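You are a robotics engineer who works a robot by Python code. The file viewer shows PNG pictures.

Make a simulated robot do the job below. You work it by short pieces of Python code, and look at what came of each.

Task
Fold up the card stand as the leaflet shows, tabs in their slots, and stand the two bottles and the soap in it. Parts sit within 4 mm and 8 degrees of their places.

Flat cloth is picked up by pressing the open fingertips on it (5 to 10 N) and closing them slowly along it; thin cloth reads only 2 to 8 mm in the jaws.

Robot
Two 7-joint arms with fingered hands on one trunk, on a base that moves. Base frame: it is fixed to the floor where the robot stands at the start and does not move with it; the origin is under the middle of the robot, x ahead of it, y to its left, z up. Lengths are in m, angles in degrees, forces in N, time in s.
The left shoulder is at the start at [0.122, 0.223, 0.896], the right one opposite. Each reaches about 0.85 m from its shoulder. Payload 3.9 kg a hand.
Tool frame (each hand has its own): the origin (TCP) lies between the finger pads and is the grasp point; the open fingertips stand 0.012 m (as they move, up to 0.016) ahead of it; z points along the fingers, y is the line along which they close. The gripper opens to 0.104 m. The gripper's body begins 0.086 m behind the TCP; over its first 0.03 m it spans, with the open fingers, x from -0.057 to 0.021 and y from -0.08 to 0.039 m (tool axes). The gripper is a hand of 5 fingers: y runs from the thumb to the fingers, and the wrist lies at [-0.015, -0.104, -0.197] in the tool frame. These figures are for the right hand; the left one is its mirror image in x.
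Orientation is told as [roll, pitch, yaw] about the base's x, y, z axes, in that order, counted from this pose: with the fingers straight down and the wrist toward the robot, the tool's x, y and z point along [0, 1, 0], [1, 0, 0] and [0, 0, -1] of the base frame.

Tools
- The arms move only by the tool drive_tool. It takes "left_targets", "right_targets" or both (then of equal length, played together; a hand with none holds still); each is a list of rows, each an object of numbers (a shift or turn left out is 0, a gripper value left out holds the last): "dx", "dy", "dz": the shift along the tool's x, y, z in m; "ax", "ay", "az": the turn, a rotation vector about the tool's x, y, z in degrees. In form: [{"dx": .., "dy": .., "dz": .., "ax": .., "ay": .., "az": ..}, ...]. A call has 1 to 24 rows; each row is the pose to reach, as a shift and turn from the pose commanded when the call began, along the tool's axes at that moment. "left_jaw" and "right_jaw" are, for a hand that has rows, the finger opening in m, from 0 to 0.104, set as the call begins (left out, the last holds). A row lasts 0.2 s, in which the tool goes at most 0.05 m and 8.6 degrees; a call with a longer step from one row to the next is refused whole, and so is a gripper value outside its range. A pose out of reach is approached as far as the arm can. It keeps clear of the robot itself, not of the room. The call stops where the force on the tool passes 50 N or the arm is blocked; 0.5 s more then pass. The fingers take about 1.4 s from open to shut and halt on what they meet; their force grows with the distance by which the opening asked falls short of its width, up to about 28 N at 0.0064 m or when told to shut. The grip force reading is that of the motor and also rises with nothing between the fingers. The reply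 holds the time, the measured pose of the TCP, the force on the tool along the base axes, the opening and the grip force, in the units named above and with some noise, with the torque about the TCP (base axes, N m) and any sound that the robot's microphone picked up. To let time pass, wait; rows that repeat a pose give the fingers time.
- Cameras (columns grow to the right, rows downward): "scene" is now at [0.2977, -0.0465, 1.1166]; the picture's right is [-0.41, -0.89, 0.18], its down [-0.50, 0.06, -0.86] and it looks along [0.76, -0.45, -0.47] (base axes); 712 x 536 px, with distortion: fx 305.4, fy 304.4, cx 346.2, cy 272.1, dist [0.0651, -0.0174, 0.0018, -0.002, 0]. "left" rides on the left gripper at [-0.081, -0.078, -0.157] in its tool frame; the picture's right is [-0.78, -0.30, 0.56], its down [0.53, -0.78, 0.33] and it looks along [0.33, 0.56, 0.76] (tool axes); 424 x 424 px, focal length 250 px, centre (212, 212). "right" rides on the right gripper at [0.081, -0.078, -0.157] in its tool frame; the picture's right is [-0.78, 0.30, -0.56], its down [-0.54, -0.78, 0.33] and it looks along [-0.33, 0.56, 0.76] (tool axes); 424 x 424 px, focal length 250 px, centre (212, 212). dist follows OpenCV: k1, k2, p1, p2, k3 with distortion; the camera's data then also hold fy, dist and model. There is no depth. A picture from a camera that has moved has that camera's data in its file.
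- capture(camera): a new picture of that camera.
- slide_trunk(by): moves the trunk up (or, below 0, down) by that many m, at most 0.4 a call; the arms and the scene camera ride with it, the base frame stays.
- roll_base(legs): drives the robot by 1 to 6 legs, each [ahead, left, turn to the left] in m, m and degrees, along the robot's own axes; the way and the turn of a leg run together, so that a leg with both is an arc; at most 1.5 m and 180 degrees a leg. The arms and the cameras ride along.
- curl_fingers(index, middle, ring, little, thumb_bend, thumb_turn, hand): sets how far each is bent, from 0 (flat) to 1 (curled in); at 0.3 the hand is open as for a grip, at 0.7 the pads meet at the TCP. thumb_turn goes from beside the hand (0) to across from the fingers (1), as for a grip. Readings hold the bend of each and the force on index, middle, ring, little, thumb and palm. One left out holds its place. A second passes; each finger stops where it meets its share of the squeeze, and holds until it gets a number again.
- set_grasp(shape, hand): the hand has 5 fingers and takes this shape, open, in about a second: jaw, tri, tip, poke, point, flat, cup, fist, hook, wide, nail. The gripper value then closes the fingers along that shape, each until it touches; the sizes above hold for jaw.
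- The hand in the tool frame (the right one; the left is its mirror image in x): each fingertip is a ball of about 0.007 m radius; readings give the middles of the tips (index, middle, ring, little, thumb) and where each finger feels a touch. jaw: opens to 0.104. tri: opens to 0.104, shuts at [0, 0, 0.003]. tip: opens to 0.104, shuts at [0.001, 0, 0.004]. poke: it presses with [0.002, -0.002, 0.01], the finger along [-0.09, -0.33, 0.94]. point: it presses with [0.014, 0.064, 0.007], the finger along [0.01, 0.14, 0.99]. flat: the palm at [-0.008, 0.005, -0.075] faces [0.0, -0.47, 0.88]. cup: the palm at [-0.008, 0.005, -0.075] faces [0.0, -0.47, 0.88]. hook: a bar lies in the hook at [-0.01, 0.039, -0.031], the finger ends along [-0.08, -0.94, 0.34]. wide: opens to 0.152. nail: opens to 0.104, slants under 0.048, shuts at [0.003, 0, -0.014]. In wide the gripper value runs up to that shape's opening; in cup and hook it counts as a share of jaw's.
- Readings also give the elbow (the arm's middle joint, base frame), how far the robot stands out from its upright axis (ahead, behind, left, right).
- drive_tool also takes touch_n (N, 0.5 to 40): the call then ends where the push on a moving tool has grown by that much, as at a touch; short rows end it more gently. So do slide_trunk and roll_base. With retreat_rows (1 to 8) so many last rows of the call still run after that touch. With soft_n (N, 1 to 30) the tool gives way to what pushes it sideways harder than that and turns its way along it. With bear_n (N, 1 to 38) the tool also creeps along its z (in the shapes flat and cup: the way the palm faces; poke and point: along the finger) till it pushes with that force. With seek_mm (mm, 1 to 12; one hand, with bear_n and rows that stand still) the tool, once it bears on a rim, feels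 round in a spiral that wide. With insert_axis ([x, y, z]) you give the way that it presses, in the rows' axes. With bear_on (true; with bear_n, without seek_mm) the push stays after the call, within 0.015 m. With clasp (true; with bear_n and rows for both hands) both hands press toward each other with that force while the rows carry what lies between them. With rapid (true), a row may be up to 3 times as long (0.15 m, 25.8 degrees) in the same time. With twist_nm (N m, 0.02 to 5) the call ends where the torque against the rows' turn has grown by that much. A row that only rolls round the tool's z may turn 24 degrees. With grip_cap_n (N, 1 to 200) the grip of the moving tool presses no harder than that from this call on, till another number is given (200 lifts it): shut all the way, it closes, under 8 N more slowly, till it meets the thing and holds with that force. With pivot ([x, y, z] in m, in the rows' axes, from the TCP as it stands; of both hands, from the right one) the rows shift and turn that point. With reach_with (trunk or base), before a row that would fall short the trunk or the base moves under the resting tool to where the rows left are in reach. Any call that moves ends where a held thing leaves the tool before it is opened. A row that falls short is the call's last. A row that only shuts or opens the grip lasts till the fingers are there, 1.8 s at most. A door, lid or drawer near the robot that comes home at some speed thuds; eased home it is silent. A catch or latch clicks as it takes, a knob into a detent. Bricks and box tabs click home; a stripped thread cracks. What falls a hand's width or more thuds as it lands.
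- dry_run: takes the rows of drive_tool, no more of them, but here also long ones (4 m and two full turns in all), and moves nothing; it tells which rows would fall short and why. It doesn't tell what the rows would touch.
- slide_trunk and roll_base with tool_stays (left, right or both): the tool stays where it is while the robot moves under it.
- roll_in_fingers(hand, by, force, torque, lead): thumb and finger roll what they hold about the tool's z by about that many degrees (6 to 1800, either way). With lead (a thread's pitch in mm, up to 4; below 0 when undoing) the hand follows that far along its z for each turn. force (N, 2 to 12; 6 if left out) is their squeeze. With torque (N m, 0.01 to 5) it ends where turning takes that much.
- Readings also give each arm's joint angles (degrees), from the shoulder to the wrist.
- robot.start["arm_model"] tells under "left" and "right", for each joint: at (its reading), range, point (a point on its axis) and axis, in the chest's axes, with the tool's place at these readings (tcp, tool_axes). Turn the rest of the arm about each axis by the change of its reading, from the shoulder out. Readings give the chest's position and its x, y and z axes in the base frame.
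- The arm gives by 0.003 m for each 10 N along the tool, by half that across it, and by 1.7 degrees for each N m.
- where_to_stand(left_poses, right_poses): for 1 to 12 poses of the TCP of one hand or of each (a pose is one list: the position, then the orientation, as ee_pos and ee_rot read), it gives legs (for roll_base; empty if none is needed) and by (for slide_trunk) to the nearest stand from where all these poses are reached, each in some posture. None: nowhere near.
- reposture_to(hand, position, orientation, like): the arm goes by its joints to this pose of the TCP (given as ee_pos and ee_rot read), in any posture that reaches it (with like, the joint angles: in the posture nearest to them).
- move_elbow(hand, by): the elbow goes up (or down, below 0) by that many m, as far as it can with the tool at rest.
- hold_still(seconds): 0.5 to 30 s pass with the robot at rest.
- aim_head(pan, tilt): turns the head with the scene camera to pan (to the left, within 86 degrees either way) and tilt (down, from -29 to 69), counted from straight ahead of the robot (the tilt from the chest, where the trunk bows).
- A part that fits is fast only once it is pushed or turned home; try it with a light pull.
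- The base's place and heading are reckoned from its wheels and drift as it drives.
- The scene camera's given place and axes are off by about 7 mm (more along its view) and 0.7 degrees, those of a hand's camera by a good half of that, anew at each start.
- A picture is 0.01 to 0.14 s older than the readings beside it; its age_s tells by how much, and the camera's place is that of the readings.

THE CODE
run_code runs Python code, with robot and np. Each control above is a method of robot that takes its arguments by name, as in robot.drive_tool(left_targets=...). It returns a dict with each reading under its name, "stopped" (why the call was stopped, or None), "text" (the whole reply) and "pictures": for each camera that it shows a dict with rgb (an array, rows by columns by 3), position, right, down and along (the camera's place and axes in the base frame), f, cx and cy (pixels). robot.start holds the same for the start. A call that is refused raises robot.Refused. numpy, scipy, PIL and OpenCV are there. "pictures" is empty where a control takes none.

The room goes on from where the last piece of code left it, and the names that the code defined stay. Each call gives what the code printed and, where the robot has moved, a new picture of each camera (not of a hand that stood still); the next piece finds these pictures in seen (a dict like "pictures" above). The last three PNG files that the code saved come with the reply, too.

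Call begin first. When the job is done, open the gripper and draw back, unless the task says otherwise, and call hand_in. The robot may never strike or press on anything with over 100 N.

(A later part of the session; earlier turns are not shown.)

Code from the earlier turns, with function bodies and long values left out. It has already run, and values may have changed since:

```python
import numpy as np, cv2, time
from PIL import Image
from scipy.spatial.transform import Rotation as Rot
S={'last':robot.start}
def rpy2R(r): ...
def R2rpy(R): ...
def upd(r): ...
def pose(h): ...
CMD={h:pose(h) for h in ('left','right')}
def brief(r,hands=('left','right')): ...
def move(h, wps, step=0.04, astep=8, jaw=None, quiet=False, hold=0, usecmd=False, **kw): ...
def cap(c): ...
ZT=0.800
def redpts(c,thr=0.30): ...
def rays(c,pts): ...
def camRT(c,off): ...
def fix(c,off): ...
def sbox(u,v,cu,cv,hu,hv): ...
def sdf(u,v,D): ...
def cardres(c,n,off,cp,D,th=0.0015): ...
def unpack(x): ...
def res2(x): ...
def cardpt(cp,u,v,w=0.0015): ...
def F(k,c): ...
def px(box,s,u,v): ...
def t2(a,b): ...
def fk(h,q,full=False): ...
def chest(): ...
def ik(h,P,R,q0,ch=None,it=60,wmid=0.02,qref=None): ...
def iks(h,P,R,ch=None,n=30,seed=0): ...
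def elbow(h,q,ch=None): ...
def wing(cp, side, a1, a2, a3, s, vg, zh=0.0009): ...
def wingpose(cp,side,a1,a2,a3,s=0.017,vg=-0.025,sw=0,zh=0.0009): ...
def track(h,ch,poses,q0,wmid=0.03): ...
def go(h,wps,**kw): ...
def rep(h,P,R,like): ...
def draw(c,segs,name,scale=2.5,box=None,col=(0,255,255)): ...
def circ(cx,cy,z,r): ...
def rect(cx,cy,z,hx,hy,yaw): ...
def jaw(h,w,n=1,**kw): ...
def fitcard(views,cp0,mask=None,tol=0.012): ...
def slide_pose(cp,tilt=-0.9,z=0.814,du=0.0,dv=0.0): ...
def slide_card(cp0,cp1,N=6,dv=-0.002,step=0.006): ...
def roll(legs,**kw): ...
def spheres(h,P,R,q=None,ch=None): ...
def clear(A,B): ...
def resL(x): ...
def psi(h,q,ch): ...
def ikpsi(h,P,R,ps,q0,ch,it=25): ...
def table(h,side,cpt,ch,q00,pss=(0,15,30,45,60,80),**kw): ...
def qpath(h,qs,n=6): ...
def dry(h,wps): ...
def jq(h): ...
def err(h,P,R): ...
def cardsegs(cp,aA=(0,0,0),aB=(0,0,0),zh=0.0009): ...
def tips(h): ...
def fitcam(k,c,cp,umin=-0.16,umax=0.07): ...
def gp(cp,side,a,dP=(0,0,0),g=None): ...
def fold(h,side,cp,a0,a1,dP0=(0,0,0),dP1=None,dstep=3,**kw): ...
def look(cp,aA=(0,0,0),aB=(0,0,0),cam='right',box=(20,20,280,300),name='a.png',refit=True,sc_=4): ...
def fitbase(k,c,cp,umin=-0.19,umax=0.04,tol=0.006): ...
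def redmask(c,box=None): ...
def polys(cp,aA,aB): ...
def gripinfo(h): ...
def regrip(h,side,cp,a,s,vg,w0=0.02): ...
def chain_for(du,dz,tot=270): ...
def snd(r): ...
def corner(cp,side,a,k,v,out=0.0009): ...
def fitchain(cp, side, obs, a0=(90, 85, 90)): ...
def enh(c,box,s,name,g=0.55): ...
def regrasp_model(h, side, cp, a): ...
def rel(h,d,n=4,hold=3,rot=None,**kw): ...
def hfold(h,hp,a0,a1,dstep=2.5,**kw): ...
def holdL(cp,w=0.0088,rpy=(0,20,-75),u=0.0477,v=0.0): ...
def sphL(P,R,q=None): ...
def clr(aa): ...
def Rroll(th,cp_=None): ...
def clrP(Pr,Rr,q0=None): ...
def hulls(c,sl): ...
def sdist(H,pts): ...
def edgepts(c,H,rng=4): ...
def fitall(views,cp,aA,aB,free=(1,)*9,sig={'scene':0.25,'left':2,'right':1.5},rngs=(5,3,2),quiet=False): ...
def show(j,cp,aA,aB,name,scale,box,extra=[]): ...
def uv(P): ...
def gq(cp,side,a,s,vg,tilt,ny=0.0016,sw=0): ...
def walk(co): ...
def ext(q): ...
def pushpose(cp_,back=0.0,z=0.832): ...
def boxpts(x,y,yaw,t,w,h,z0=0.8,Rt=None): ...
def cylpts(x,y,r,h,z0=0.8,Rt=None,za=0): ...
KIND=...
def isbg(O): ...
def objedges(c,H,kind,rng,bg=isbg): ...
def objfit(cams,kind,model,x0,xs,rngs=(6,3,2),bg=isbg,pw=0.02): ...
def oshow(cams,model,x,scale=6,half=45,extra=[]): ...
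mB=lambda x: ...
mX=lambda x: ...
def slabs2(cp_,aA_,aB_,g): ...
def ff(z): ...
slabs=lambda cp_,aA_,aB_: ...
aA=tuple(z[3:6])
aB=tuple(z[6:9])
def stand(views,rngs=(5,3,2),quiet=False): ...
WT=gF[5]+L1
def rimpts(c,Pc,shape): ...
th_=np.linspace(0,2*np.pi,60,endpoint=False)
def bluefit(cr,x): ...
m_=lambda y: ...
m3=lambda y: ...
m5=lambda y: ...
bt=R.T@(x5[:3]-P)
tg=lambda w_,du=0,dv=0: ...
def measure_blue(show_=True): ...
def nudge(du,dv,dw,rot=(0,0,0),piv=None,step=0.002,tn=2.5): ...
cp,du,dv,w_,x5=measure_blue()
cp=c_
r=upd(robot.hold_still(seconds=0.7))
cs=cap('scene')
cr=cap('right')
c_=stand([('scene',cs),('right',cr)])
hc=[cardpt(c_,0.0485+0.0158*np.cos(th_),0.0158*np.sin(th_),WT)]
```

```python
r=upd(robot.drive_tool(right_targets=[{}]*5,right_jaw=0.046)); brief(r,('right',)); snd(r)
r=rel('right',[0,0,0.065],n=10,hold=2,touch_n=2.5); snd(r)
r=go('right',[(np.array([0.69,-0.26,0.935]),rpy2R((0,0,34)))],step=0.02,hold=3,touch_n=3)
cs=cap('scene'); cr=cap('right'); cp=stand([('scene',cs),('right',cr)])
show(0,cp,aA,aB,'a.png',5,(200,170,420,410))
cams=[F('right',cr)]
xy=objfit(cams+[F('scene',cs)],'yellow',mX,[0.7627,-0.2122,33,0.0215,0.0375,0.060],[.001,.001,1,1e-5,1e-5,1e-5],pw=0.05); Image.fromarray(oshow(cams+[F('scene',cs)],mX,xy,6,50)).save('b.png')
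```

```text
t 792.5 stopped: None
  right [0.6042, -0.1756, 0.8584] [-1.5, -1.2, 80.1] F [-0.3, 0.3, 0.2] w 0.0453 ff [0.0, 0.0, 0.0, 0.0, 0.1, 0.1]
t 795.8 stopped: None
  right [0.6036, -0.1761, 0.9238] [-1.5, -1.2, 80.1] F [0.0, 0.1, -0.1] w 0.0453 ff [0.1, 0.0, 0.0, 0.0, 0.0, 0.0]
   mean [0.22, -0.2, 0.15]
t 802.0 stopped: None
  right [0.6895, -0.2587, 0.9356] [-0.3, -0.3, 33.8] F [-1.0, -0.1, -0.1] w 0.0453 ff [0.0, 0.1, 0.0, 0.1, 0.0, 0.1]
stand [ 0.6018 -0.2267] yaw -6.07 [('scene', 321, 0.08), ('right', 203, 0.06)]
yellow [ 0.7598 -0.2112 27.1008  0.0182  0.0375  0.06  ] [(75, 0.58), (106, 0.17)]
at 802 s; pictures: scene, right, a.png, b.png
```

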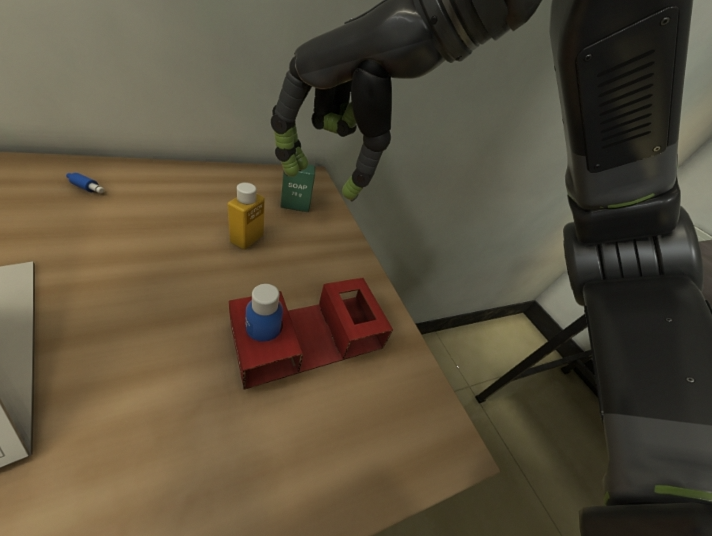

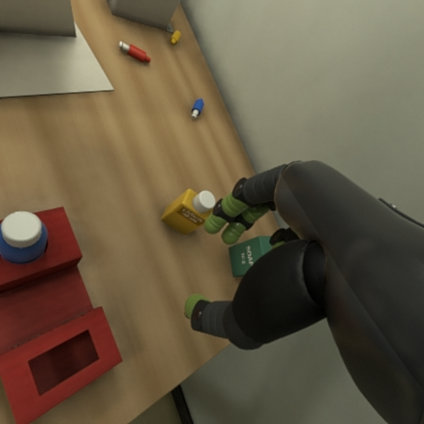

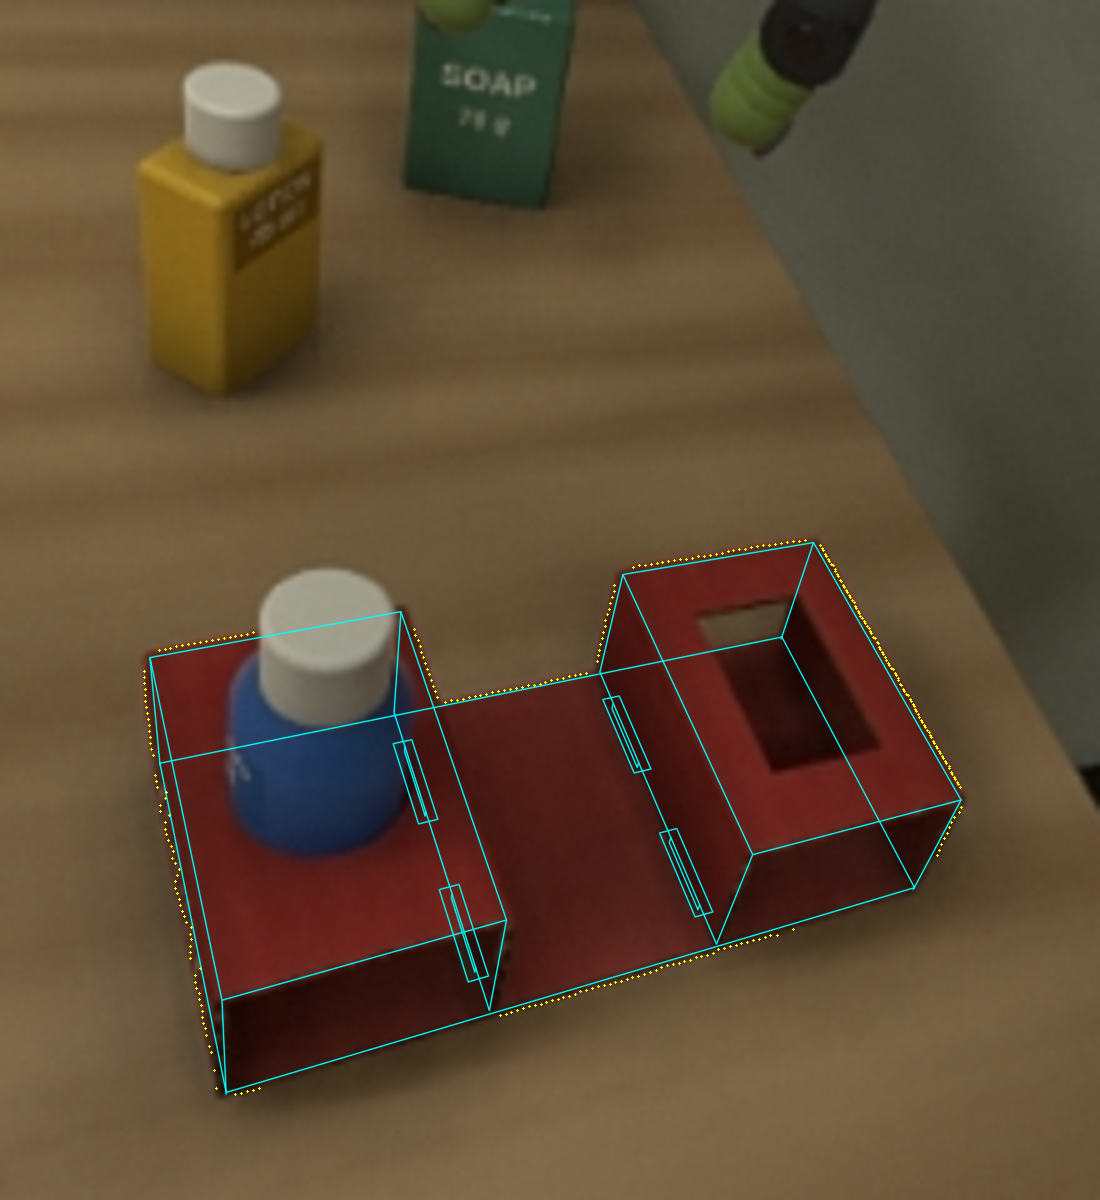

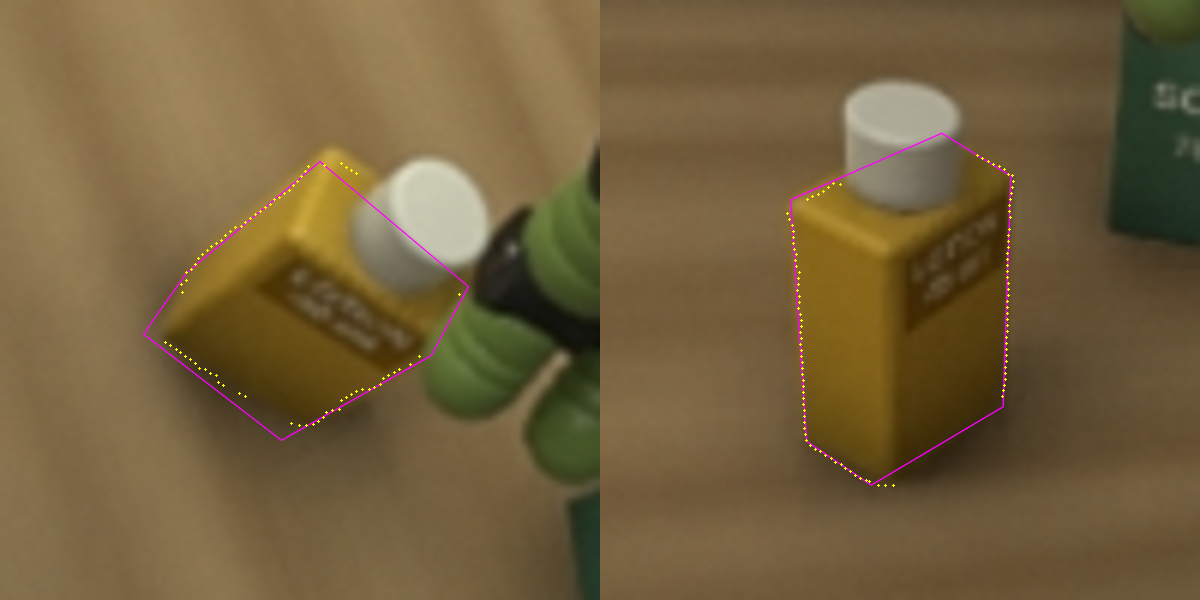

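```python
Ry=rpy2R((0,0,32))
r=go('right',[(np.array([0.755,-0.217,0.92]),Ry),(np.array([0.7625,-0.212,0.897]),Ry)],step=0.012,hold=3,touch_n=2.5); jq('right')
cs=cap('scene'); cr=cap('right')
mY=lambda y: boxpts(y[0],y[1],y[2],0.0212,0.0372,0.0605,z0=y[3])
c=F('right',cr); y1=objfit([c],'yellow',mY,[0.7625,-0.212,32,0.8],[.001,.001,1,.0005],rngs=(7,4,2),pw=0.1)
a_=oshow([c],mY,y1,6,62,tips('right')); b_=draw(F('scene',cs),tips('right'),None,6,(185,140,309,264))
Image.fromarray(np.hstack([a_,b_])).save('a.png')
P,R=pose('right'); print('bottle in tool',R.T@(np.r_[y1[:2],P[2]]-P))
```

```text
t 807.0 stopped: None
  right [0.7622, -0.2133, 0.8969] [-0.2, 0.3, 32.0] F [0.1, -1.1, -0.4] w 0.0453 ff [0.0, 0.0, 0.0, 0.0, 0.0, 0.1]
  q [116.7, 42.4, -54.3, 100.1, 82.5, -93.2, 23.3] elbow [0.5487, -0.4823, 0.9139] psi 64
yellow [ 0.7641 -0.2097 35.486   0.8004] [(99, 0.19)]
bottle in tool [ 0.002   0.0036 -0.    ]
at 807 s; pictures: scene, right, a.png
```

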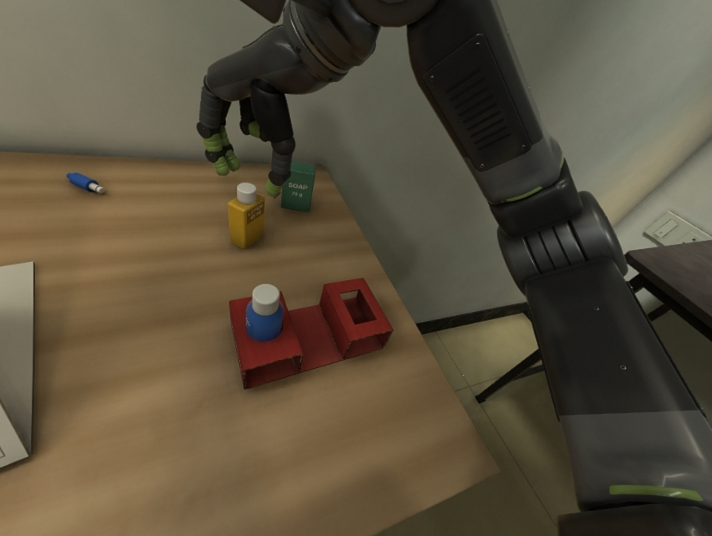

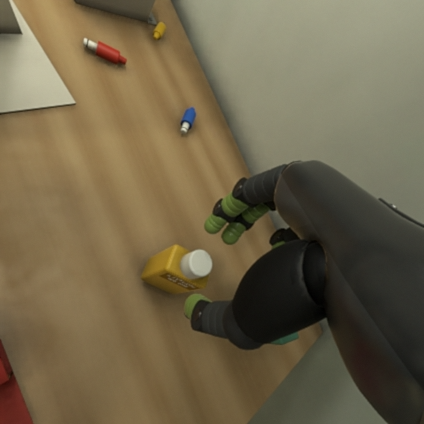

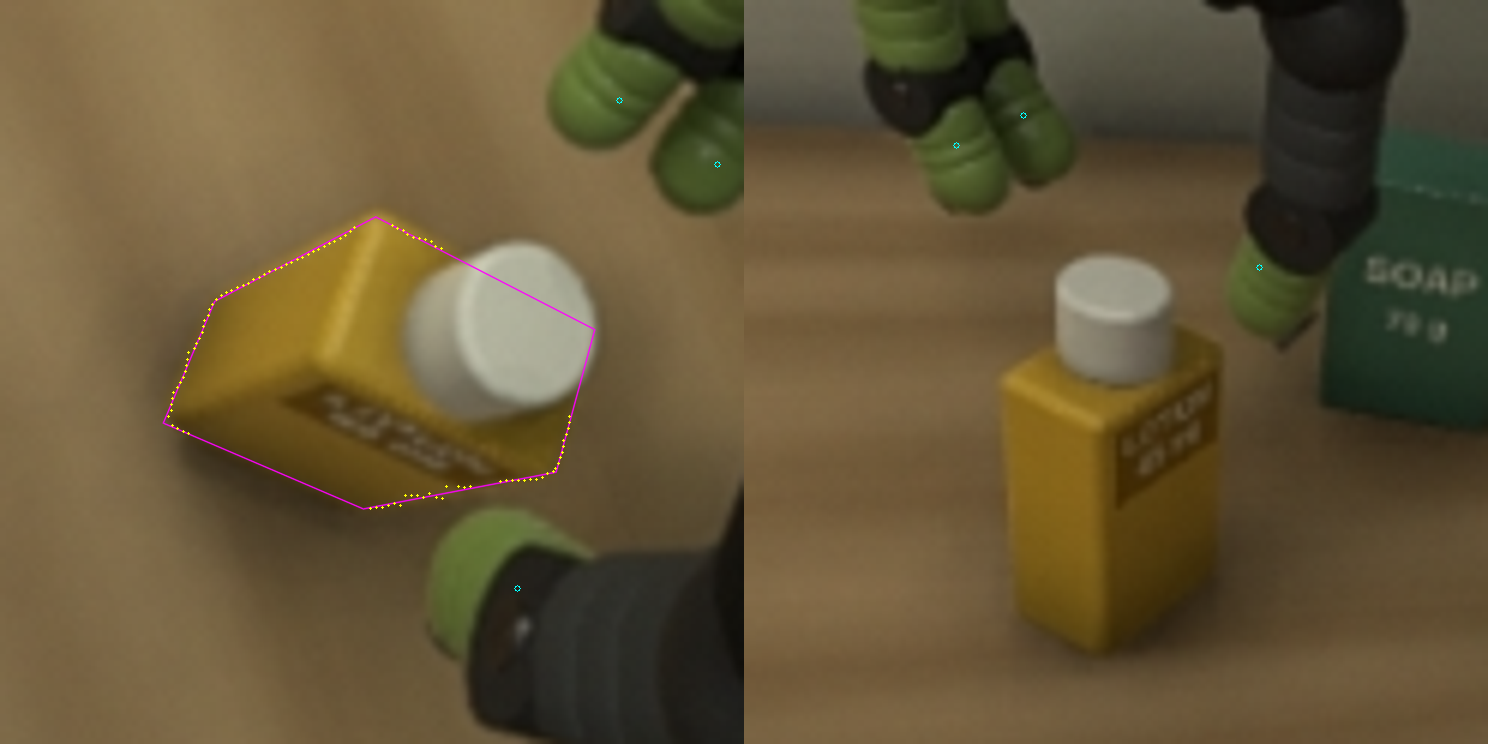

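```python
Ry=rpy2R((0,0,31.5)); Py=np.array([y1[0],y1[1],0.855])+Ry[:,1]*0.0005
r=move('right',[(Py+[0,0,0.035],Ry),(Py,Ry)],step=0.005,hold=3,touch_n=2); print(err('right',Py,Ry))
r=jaw('right',0.034,n=3)
cr=cap('right'); c=F('right',cr); y2=objfit([c],'yellow',mY,y1,[.001,.001,1,.0005],rngs=(5,3,2),pw=0.1)
a_=oshow([c],mY,y2,6,62,tips('right'))
P,R=pose('right'); d=R.T@(np.r_[y2[:2],P[2]]-P); print('bottle in tool',d)
if np.hypot(d[0],d[1])<0.003:
    r=upd(robot.drive_tool(right_targets=[{}]*8,right_jaw=0.0,grip_cap_n=7.8)); brief(r,('right',)); print(r['right_fingertips'])
    r=rel('right',[0,0,0.012],n=4,hold=2); snd(r)
    r=rel('right',[0,0,0.05],n=5,hold=4); snd(r)
cs=cap('scene'); cr=cap('right'); P,R=pose('right')
mY6=lambda y: boxpts(y[0],y[1],y[5],0.0212,0.0372,0.0605,z0=y[2],Rt=y[3:5])
c=F('right',cr); y6=objfit([c],'yellow',mY6,[P[0],P[1],P[2]-0.054,0,0,36],[.001,.001,.0005,.5,.5,1],rngs=(6,4,2),pw=0.1)
Image.fromarray(np.hstack([a_,oshow([c],mY6,y6,6,62,tips('right'))])).save('a.png'); print('bottom in tool',R.T@(y6[:3]-P))
```

```text
t 809.8 stopped: None
  right [0.7643, -0.2083, 0.8542] [0.0, 0.1, 31.9] F [0.8, 0.7, 0.2] w 0.0453 ff [0.0, 0.1, 0.0, 0.1, 0.0, 0.1]
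(array([-0.3,  1.1, -0.8]), array([-0.1,  0.1,  0.4]))
t 811.0 stopped: None
  right [0.7642, -0.2082, 0.8543] [0.0, 0.0, 31.9] F [0.4, 0.0, 0.2] w 0.0336 ff [0.1, 0.0, 0.0, 0.1, 0.0, 0.1]
yellow [ 0.7633 -0.2104 34.882   0.8025] [(73, 0.22)]
bottle in tool [-0.0014 -0.002   0.    ]
t 813.4 stopped: None
  right [0.7643, -0.2083, 0.8542] [0.0, 0.0, 31.9] F [-0.7, 0.6, -0.9] w 0.0205 ff [3.9, 3.6, 0.1, 0.0, 7.4, 0.0]
[[0.0094, 0.0167, 0.0039], [-0.0094, 0.0153, 0.0043], [-0.0248, -0.0052, -0.0652], [-0.0376, -0.0058, -0.0711], [-0.0006, -0.0169, 0.0033]]
t 814.6 stopped: None
  right [0.7655, -0.2091, 0.8658] [0.0, 0.1, 31.9] F [-0.1, 0.3, -1.2] w 0.0205 ff [3.8, 3.6, 0.0, 0.1, 7.4, 0.0]
   mean [-0.28, -0.02, -0.59]
t 816.5 stopped: None
  right [0.7635, -0.2082, 0.9162] [0.0, 0.0, 31.9] F [0.6, 0.1, -0.7] w 0.0205 ff [3.8, 3.5, 0.1, 0.1, 7.4, 0.0]
   mean [0.21, 0.12, -0.32]
yellow [ 0.7637 -0.2117  0.8585 -0.1655  2.5328 33.6392] [(100, 0.1)]
bottom in tool [-0.0031 -0.0017  0.0577]
at 817 s; pictures: scene, right, a.png
```

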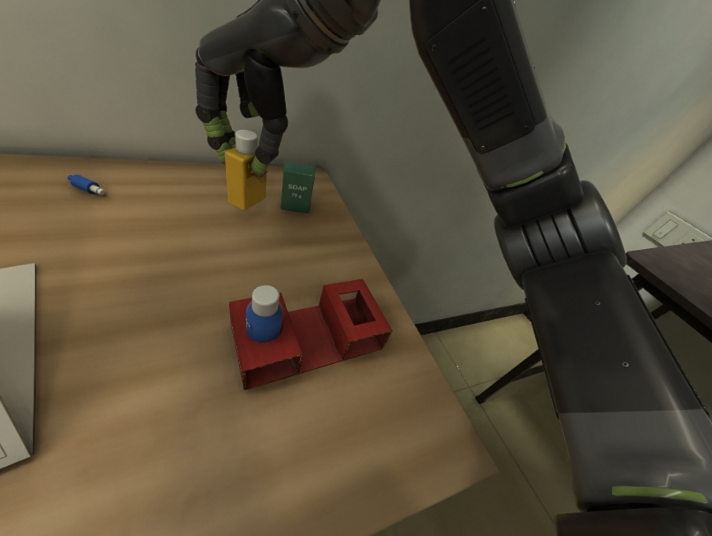

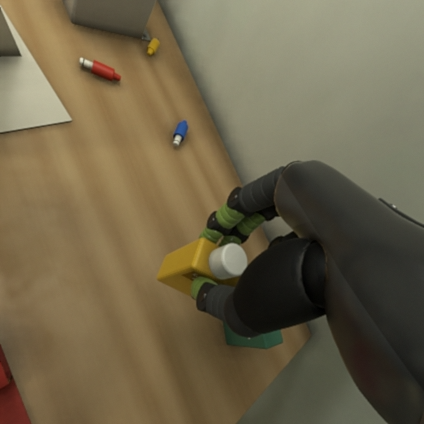

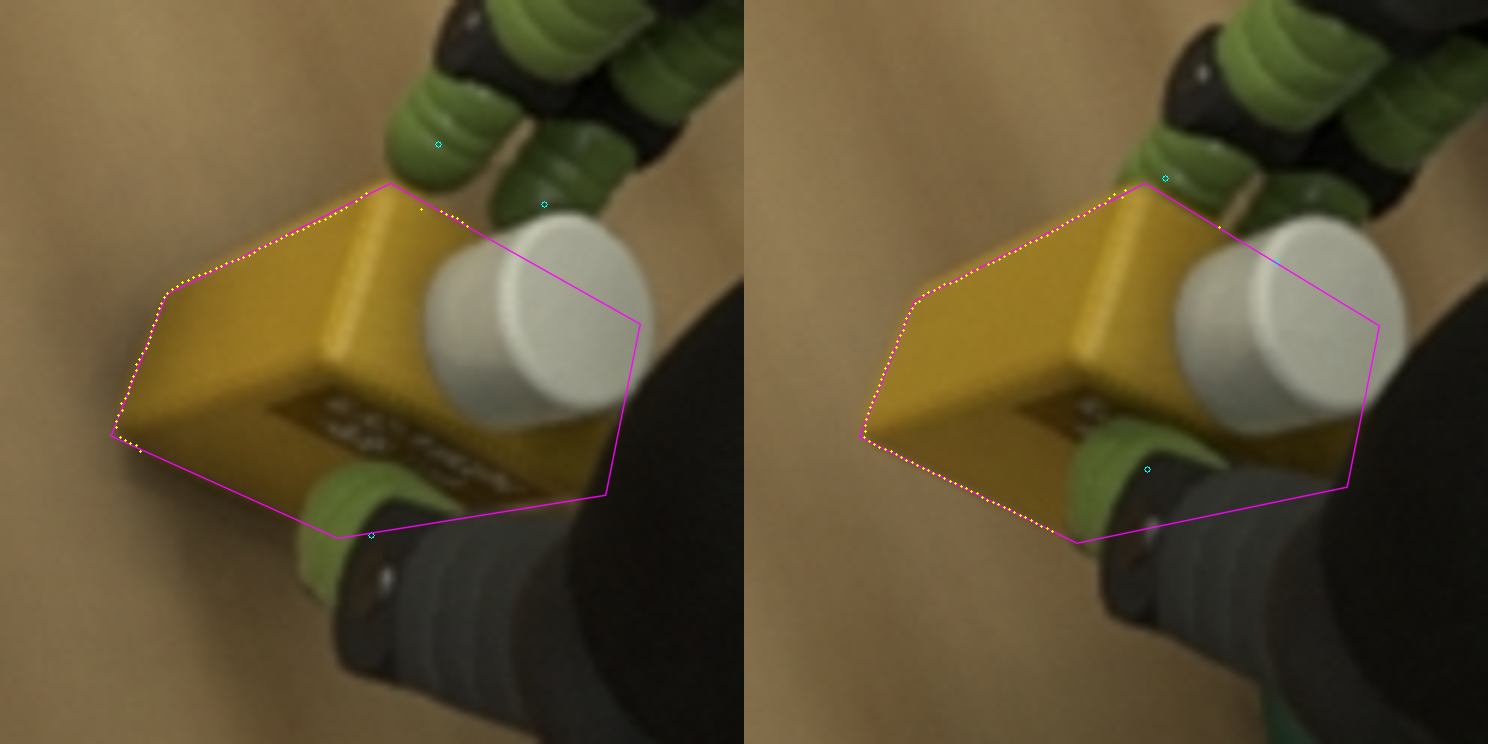

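```python
import inspect
bt=np.array([-0.002,-0.002,0.055])
Rh=rpy2R([0,0,81.5])
hole=cardpt(cp,-0.0465,0,0.070)
P1=hole-Rh@bt
print(P1)
p,R=pose('right')
wps=[(np.r_[p[:2],0.935],R),(np.r_[P1[:2],0.935],Rh),(P1,Rh)]
print(dry('right',wps))
r=go('right',wps,step=0.02,astep=5,hold=2,touch_n=4)
print(jq('right') if r else None)
```

```text
[ 0.5952 -0.2707  0.925 ]
every row is in reach
t 825.6 stopped: None
  right [0.5953, -0.2706, 0.925] [0.3, -0.1, 81.1] F [-0.6, -0.5, -0.4] w 0.0181 ff [3.3, 3.9, 0.0, 0.1, 7.3, 0.1]
  q [108.9, 56.8, -34.9, 110.8, 122.2, -102.2, -12.9] elbow [0.4814, -0.5427, 0.8911] psi 51
None
at 826 s; pictures: scene, right
```

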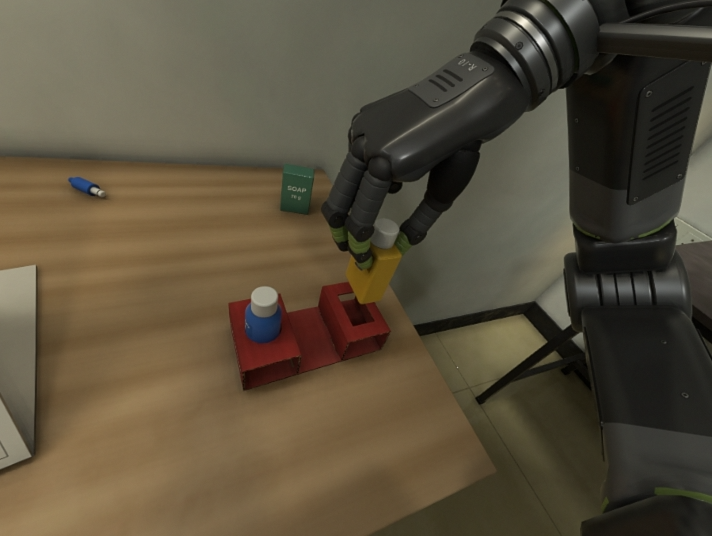

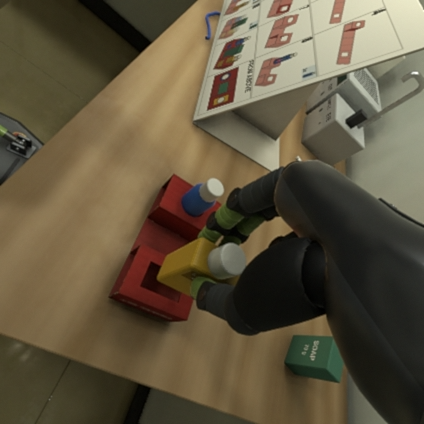

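```python
r=nudge(0,0,-0.020)
def measure_y(show_=True,x0=None):
    cs=cap('scene'); cr=cap('right'); c_=stand([('scene',cs),('right',cr)]); cams=S['cams']
    P,R=pose('right'); b0=P+R@bt
    yaw=np.arctan2(R[1,1],R[0,1])+np.radians(2.5)
    anybg=lambda O: not(O[1]>0.6*O[0] and O[2]<0.35*O[0])
    x=objfit(cams,'yellow',mY6,[b0[0],b0[1],b0[2],0,0,yaw] if x0 is None else x0,[.001,.001,.001,1,1,0.02],rngs=(6,4,2),pw=0.05,bg=anybg)
    d=x[:3]-np.r_[c_[:2],ZT]; u_=-d[0]*np.sin(c_[2])+d[1]*np.cos(c_[2]); v_=d[0]*np.cos(c_[2])+d[1]*np.sin(c_[2])
    print('bottom u %.4f v %.4f w %.4f tilt'%(u_,v_,d[2]),np.round(x[3:5],1),'dyaw %.1f'%(np.degrees(x[5]-c_[2])-90))
    hole=cardpt(c_,np.array([-0.0587,-0.0338,-0.0338,-0.0587,-0.0587]),np.array([-.0205,-.0205,.0205,.0205,-.0205]),WT)
    if show_: Image.fromarray(oshow(cams,mY6,x,6,62,[hole])).save('a.png')
    S['pics']=(cs,cr)
    return c_,u_,v_,d[2],x
out=measure_y()
```

```text
nudge None [0.19, -0.15, -0.64]
stand [ 0.601  -0.2268] yaw -6.04 [('scene', 229, 0.08), ('right', 166, 0.09)]
yellow [ 0.5931 -0.2731  0.8406 -1.5505  2.7758  2.3027] [(73, 0.47), (43, 0.17)]
bottom u -0.0469 v -0.0030 w 0.0406 tilt [-1.6  2.8] dyaw 48.0
at 829 s; pictures: scene, right, a.png
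```

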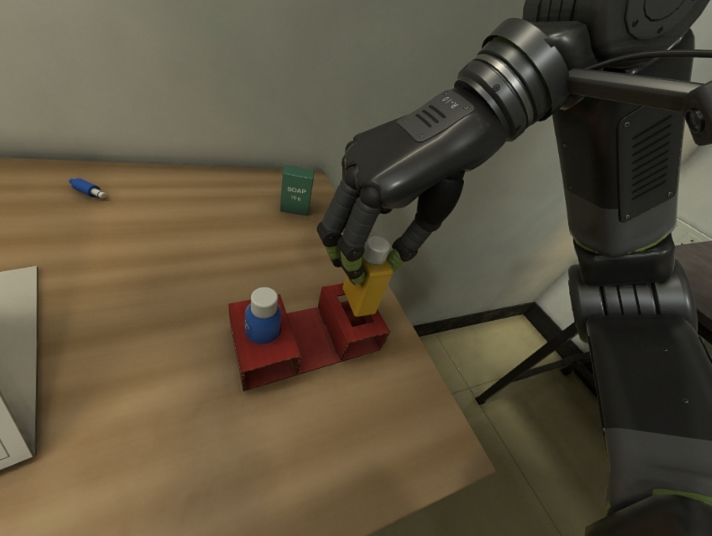

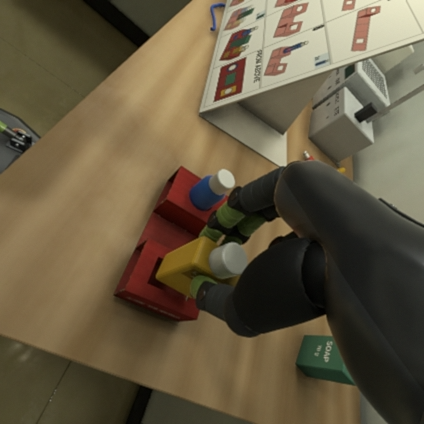

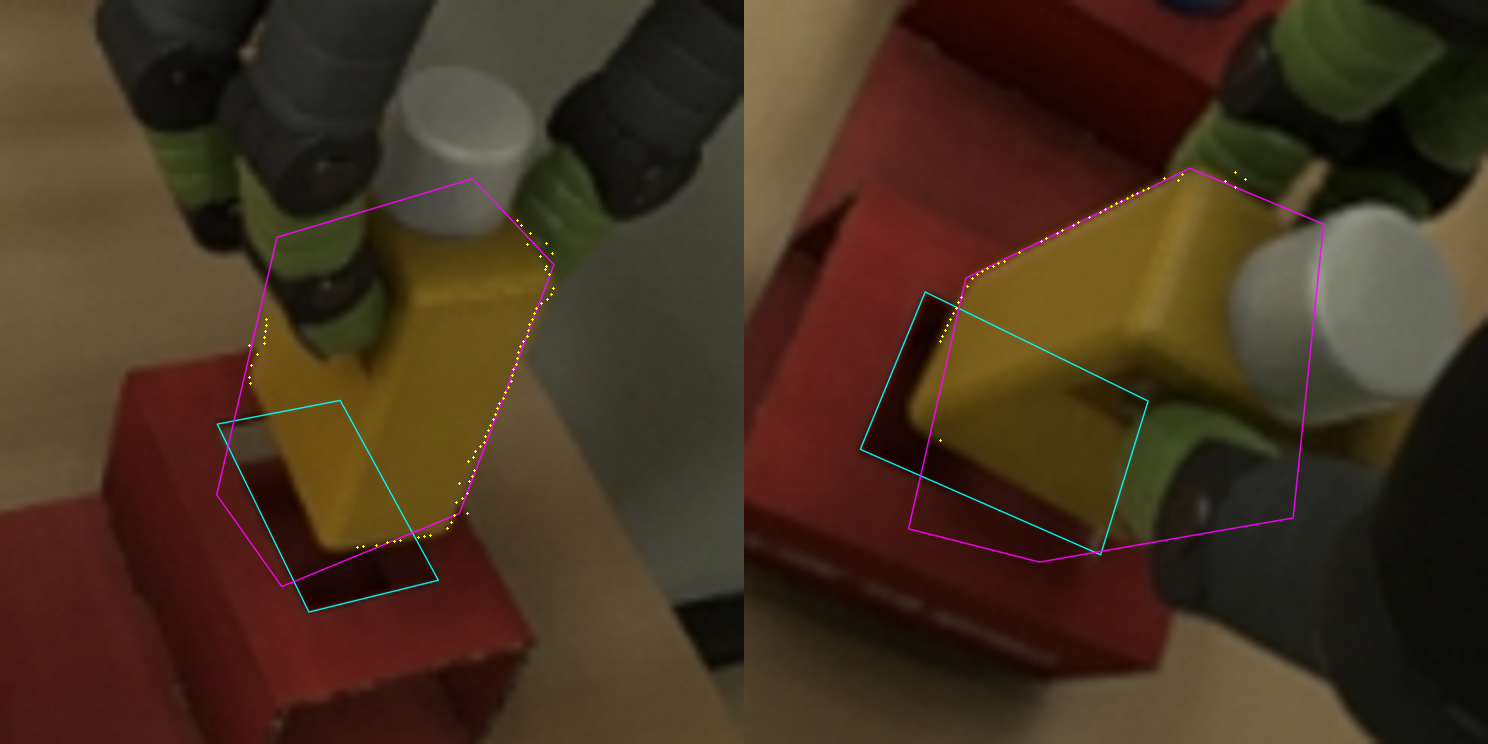

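```python
def measure_y(show_=True,x0=None):
    cs=cap('scene'); cr=cap('right'); c_=stand([('scene',cs),('right',cr)]); cams=S['cams']
    P,R=pose('right'); b0=P+R@bt
    yaw=np.degrees(np.arctan2(R[1,1],R[0,1]))+2.5
    anybg=lambda O: not(O[1]>0.6*O[0] and O[2]<0.35*O[0]) and O[1]<1.04*O[0]
    x=objfit(cams,'yellow',mY6,[b0[0],b0[1],b0[2],0,0,yaw] if x0 is None else x0,[.001,.001,.001,1,1,1],rngs=(6,4,2),pw=0.05,bg=anybg)
    d=x[:3]-np.r_[c_[:2],ZT]; u_=-d[0]*np.sin(c_[2])+d[1]*np.cos(c_[2]); v_=d[0]*np.cos(c_[2])+d[1]*np.sin(c_[2])
    print('bottom u %.4f v %.4f w %.4f tilt'%(u_,v_,d[2]),np.round(x[3:5],1),'dyaw %.1f'%(x[5]-np.degrees(c_[2])-90))
    hole=cardpt(c_,np.array([-0.0587,-0.0338,-0.0338,-0.0587,-0.0587]),np.array([-.0205,-.0205,.0205,.0205,-.0205]),WT)
    if show_: Image.fromarray(oshow(cams,mY6,x,6,62,[hole])).save('a.png')
    S['pics']=(cs,cr)
    return c_,u_,v_,d[2],x
out=measure_y()
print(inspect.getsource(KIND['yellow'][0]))
```

```text
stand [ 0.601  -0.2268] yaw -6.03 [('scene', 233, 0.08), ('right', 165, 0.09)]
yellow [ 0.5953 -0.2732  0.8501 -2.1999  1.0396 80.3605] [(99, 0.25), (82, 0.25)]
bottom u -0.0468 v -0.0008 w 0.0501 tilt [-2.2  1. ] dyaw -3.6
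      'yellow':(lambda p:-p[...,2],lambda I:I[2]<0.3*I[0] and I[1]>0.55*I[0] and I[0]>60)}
at 829 s; pictures: a.png
```

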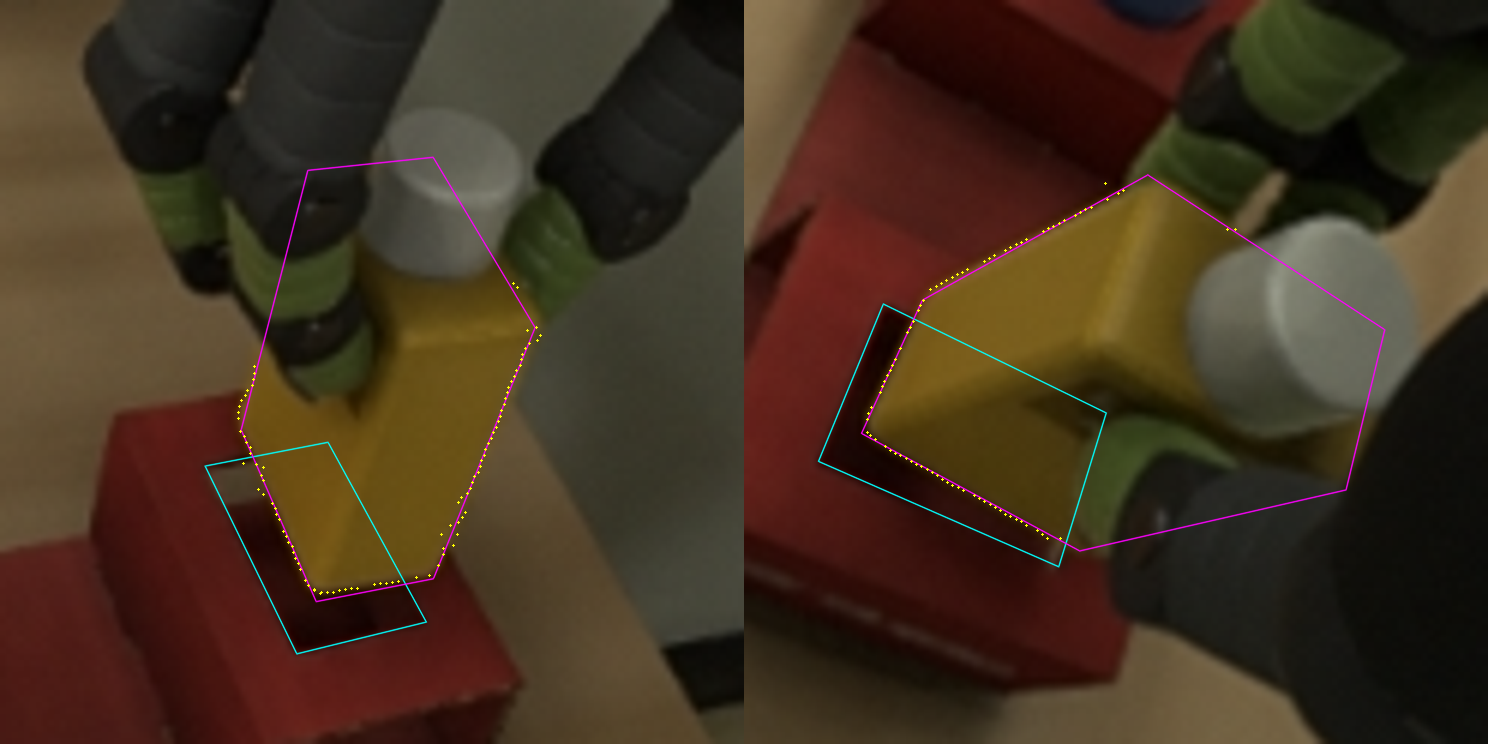

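```python
KIND['yellow']=(lambda p:p[...,1]-1.4*p[...,2],KIND['yellow'][1])
out=measure_y(False)
cp=out[0]; x=out[4]
P,R=pose('right'); bt=R.T@(x[:3]-P); print(bt)
r=nudge(0.0003,0.0006,-0.006,rot=(-0.8*x[3],-0.8*x[4],-0.85*(x[5]-np.degrees(cp[2])-90)))
out=measure_y(x0=None)
```

```text
stand [ 0.601  -0.2267] yaw -6.04 [('scene', 230, 0.08), ('right', 164, 0.08)]
yellow [ 0.5955 -0.2731  0.8503 -1.3173  1.1968 80.8447] [(110, 0.16), (108, 0.15)]
bottom u -0.0467 v -0.0006 w 0.0503 tilt [-1.3  1.2] dyaw -3.1
[-0.0012 -0.0019  0.0544]
nudge None [-0.14, 0.21, -0.62]
stand [ 0.6013 -0.2268] yaw -6.10 [('scene', 228, 0.08), ('right', 163, 0.08)]
yellow [ 0.5965 -0.2728  0.8441 -0.1473  0.3536 85.2   ] [(116, 0.16), (108, 0.2)]
bottom u -0.0462 v 0.0001 w 0.0441 tilt [-0.1  0.4] dyaw 1.3
at 831 s; pictures: scene, right, a.png
```

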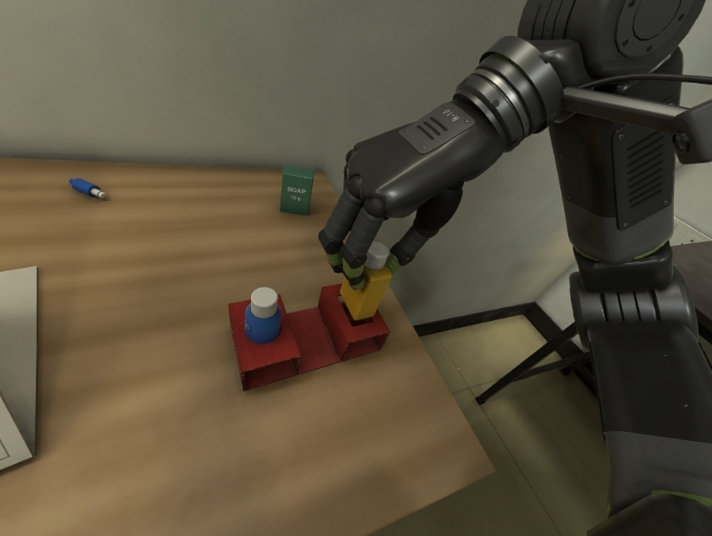

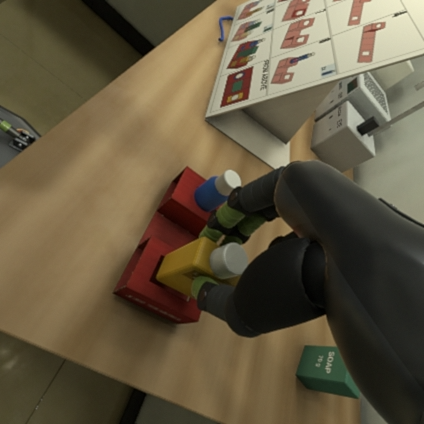

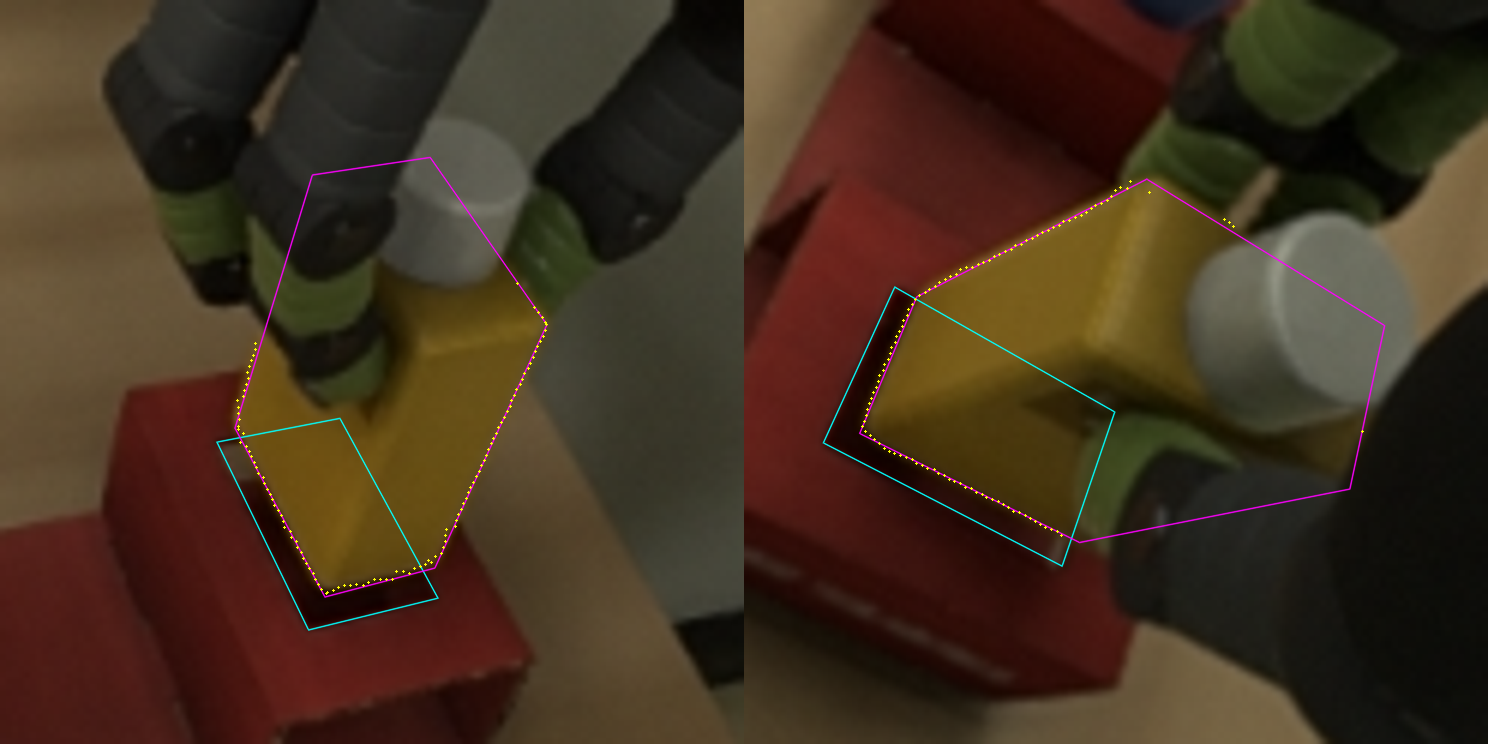

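```python
cp=out[0]
r=nudge(-0.0001,0,-0.002,rot=(0,0,-0.8))
r=nudge(0,0,-0.012,step=0.0007,tn=1.5); brief(r,('right',))
out=measure_y()
```

```text
nudge None [0.12, 0.35, -0.61]
nudge None [-0.34, 0.24, -0.59]
t 836.5 stopped: None
  right [0.5955, -0.2713, 0.8851] [-0.6, -1.6, 83.2] F [-0.3, -0.8, -0.4] w 0.0201 ff [3.4, 4.1, 0.1, 0.0, 7.4, 0.0]
stand [ 0.6019 -0.2259] yaw -5.24 [('scene', 214, 0.09), ('right', 168, 0.09)]
yellow [ 0.5973 -0.271   0.8353  1.9101 -0.1771 85.0681] [(102, 0.16), (69, 0.41)]
bottom u -0.0453 v -0.0004 w 0.0353 tilt [ 1.9 -0.2] dyaw 0.3
at 837 s; pictures: scene, right, a.png
```

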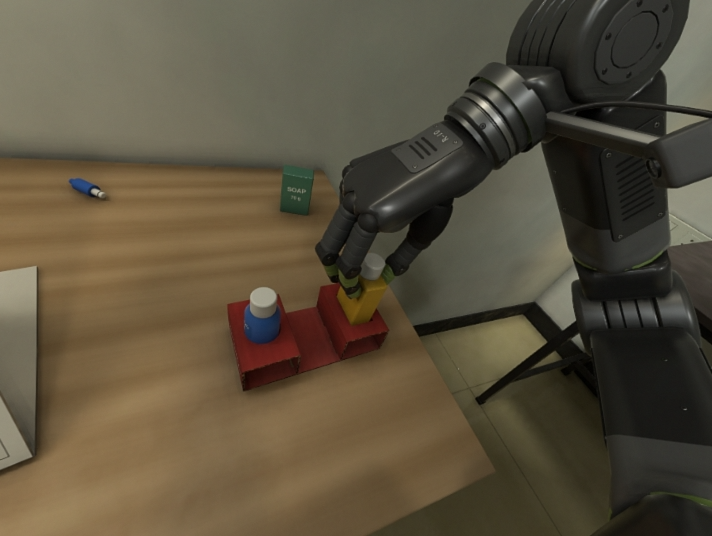

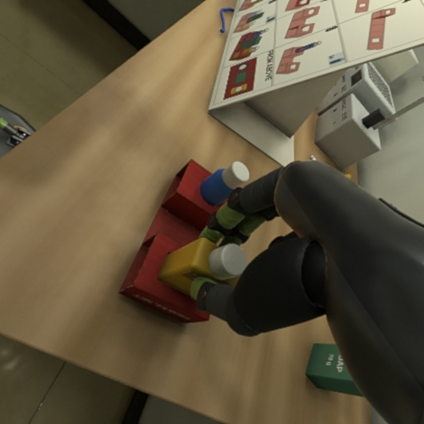

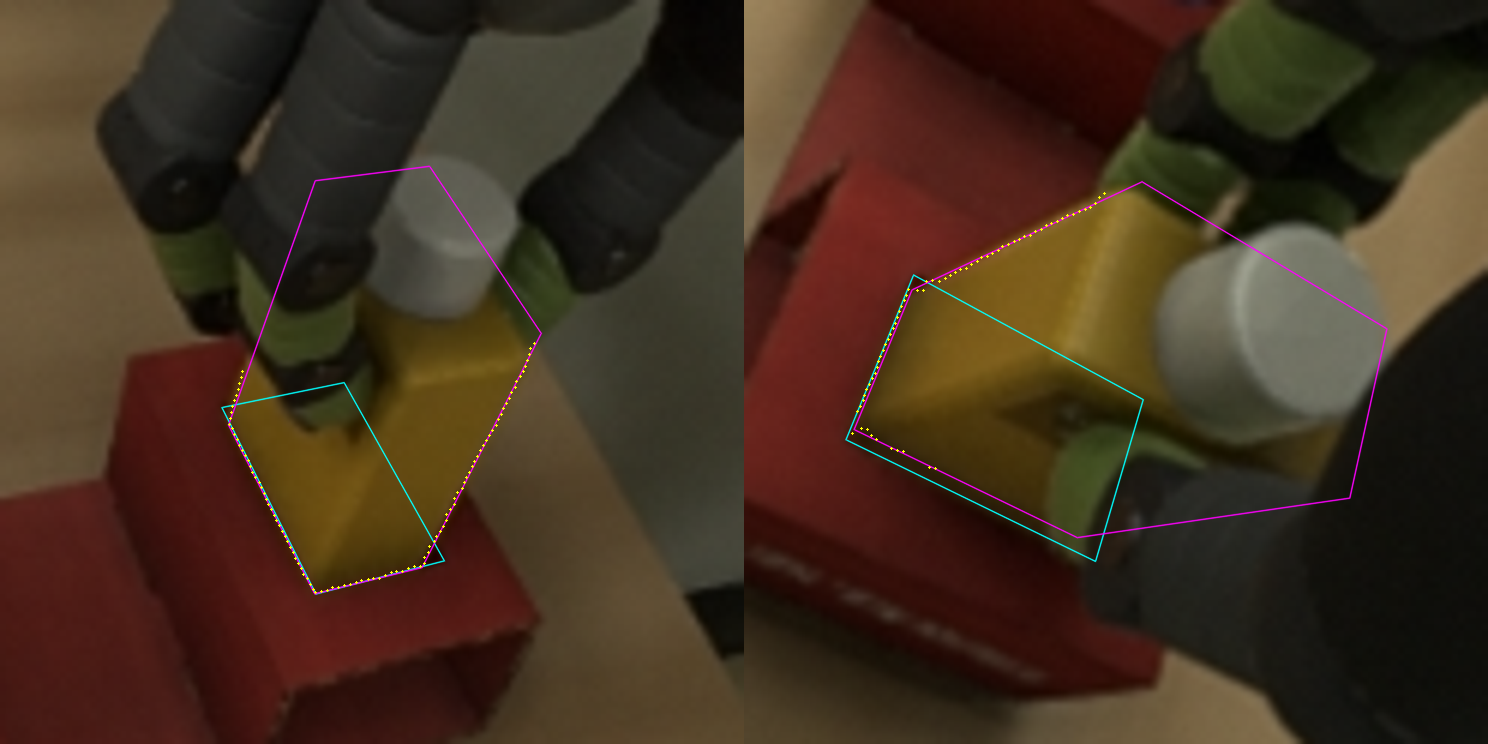

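```python
print(CMD['right'][0],R2rpy(CMD['right'][1])); jq('right')
cs,cr=S['pics']
a=cv2.resize(cs['rgb'][270:400,220:400],None,fx=6,fy=6,interpolation=cv2.INTER_CUBIC)
b=cv2.resize(cr['rgb'][215:345,110:240],None,fx=6,fy=6,interpolation=cv2.INTER_CUBIC)
im=np.hstack([a,b]); im=(255*(im/255.)**0.65).astype(np.uint8)
Image.fromarray(im).save('a.png')
show(0,out[0],aA,aB,'b.png',7,(215,270,405,400))
show(1,out[0],aA,aB,'c.png',6,(100,145,260,335))
```

```text
[ 0.5948 -0.2716  0.885 ] [-0.8184 -1.165  83.3584]
  q [100.6, 61.5, -34.1, 115.5, 121.5, -96.3, -19.5] elbow [0.4584, -0.5562, 0.8706] psi 55
at 837 s; pictures: a.png, b.png, c.png
```

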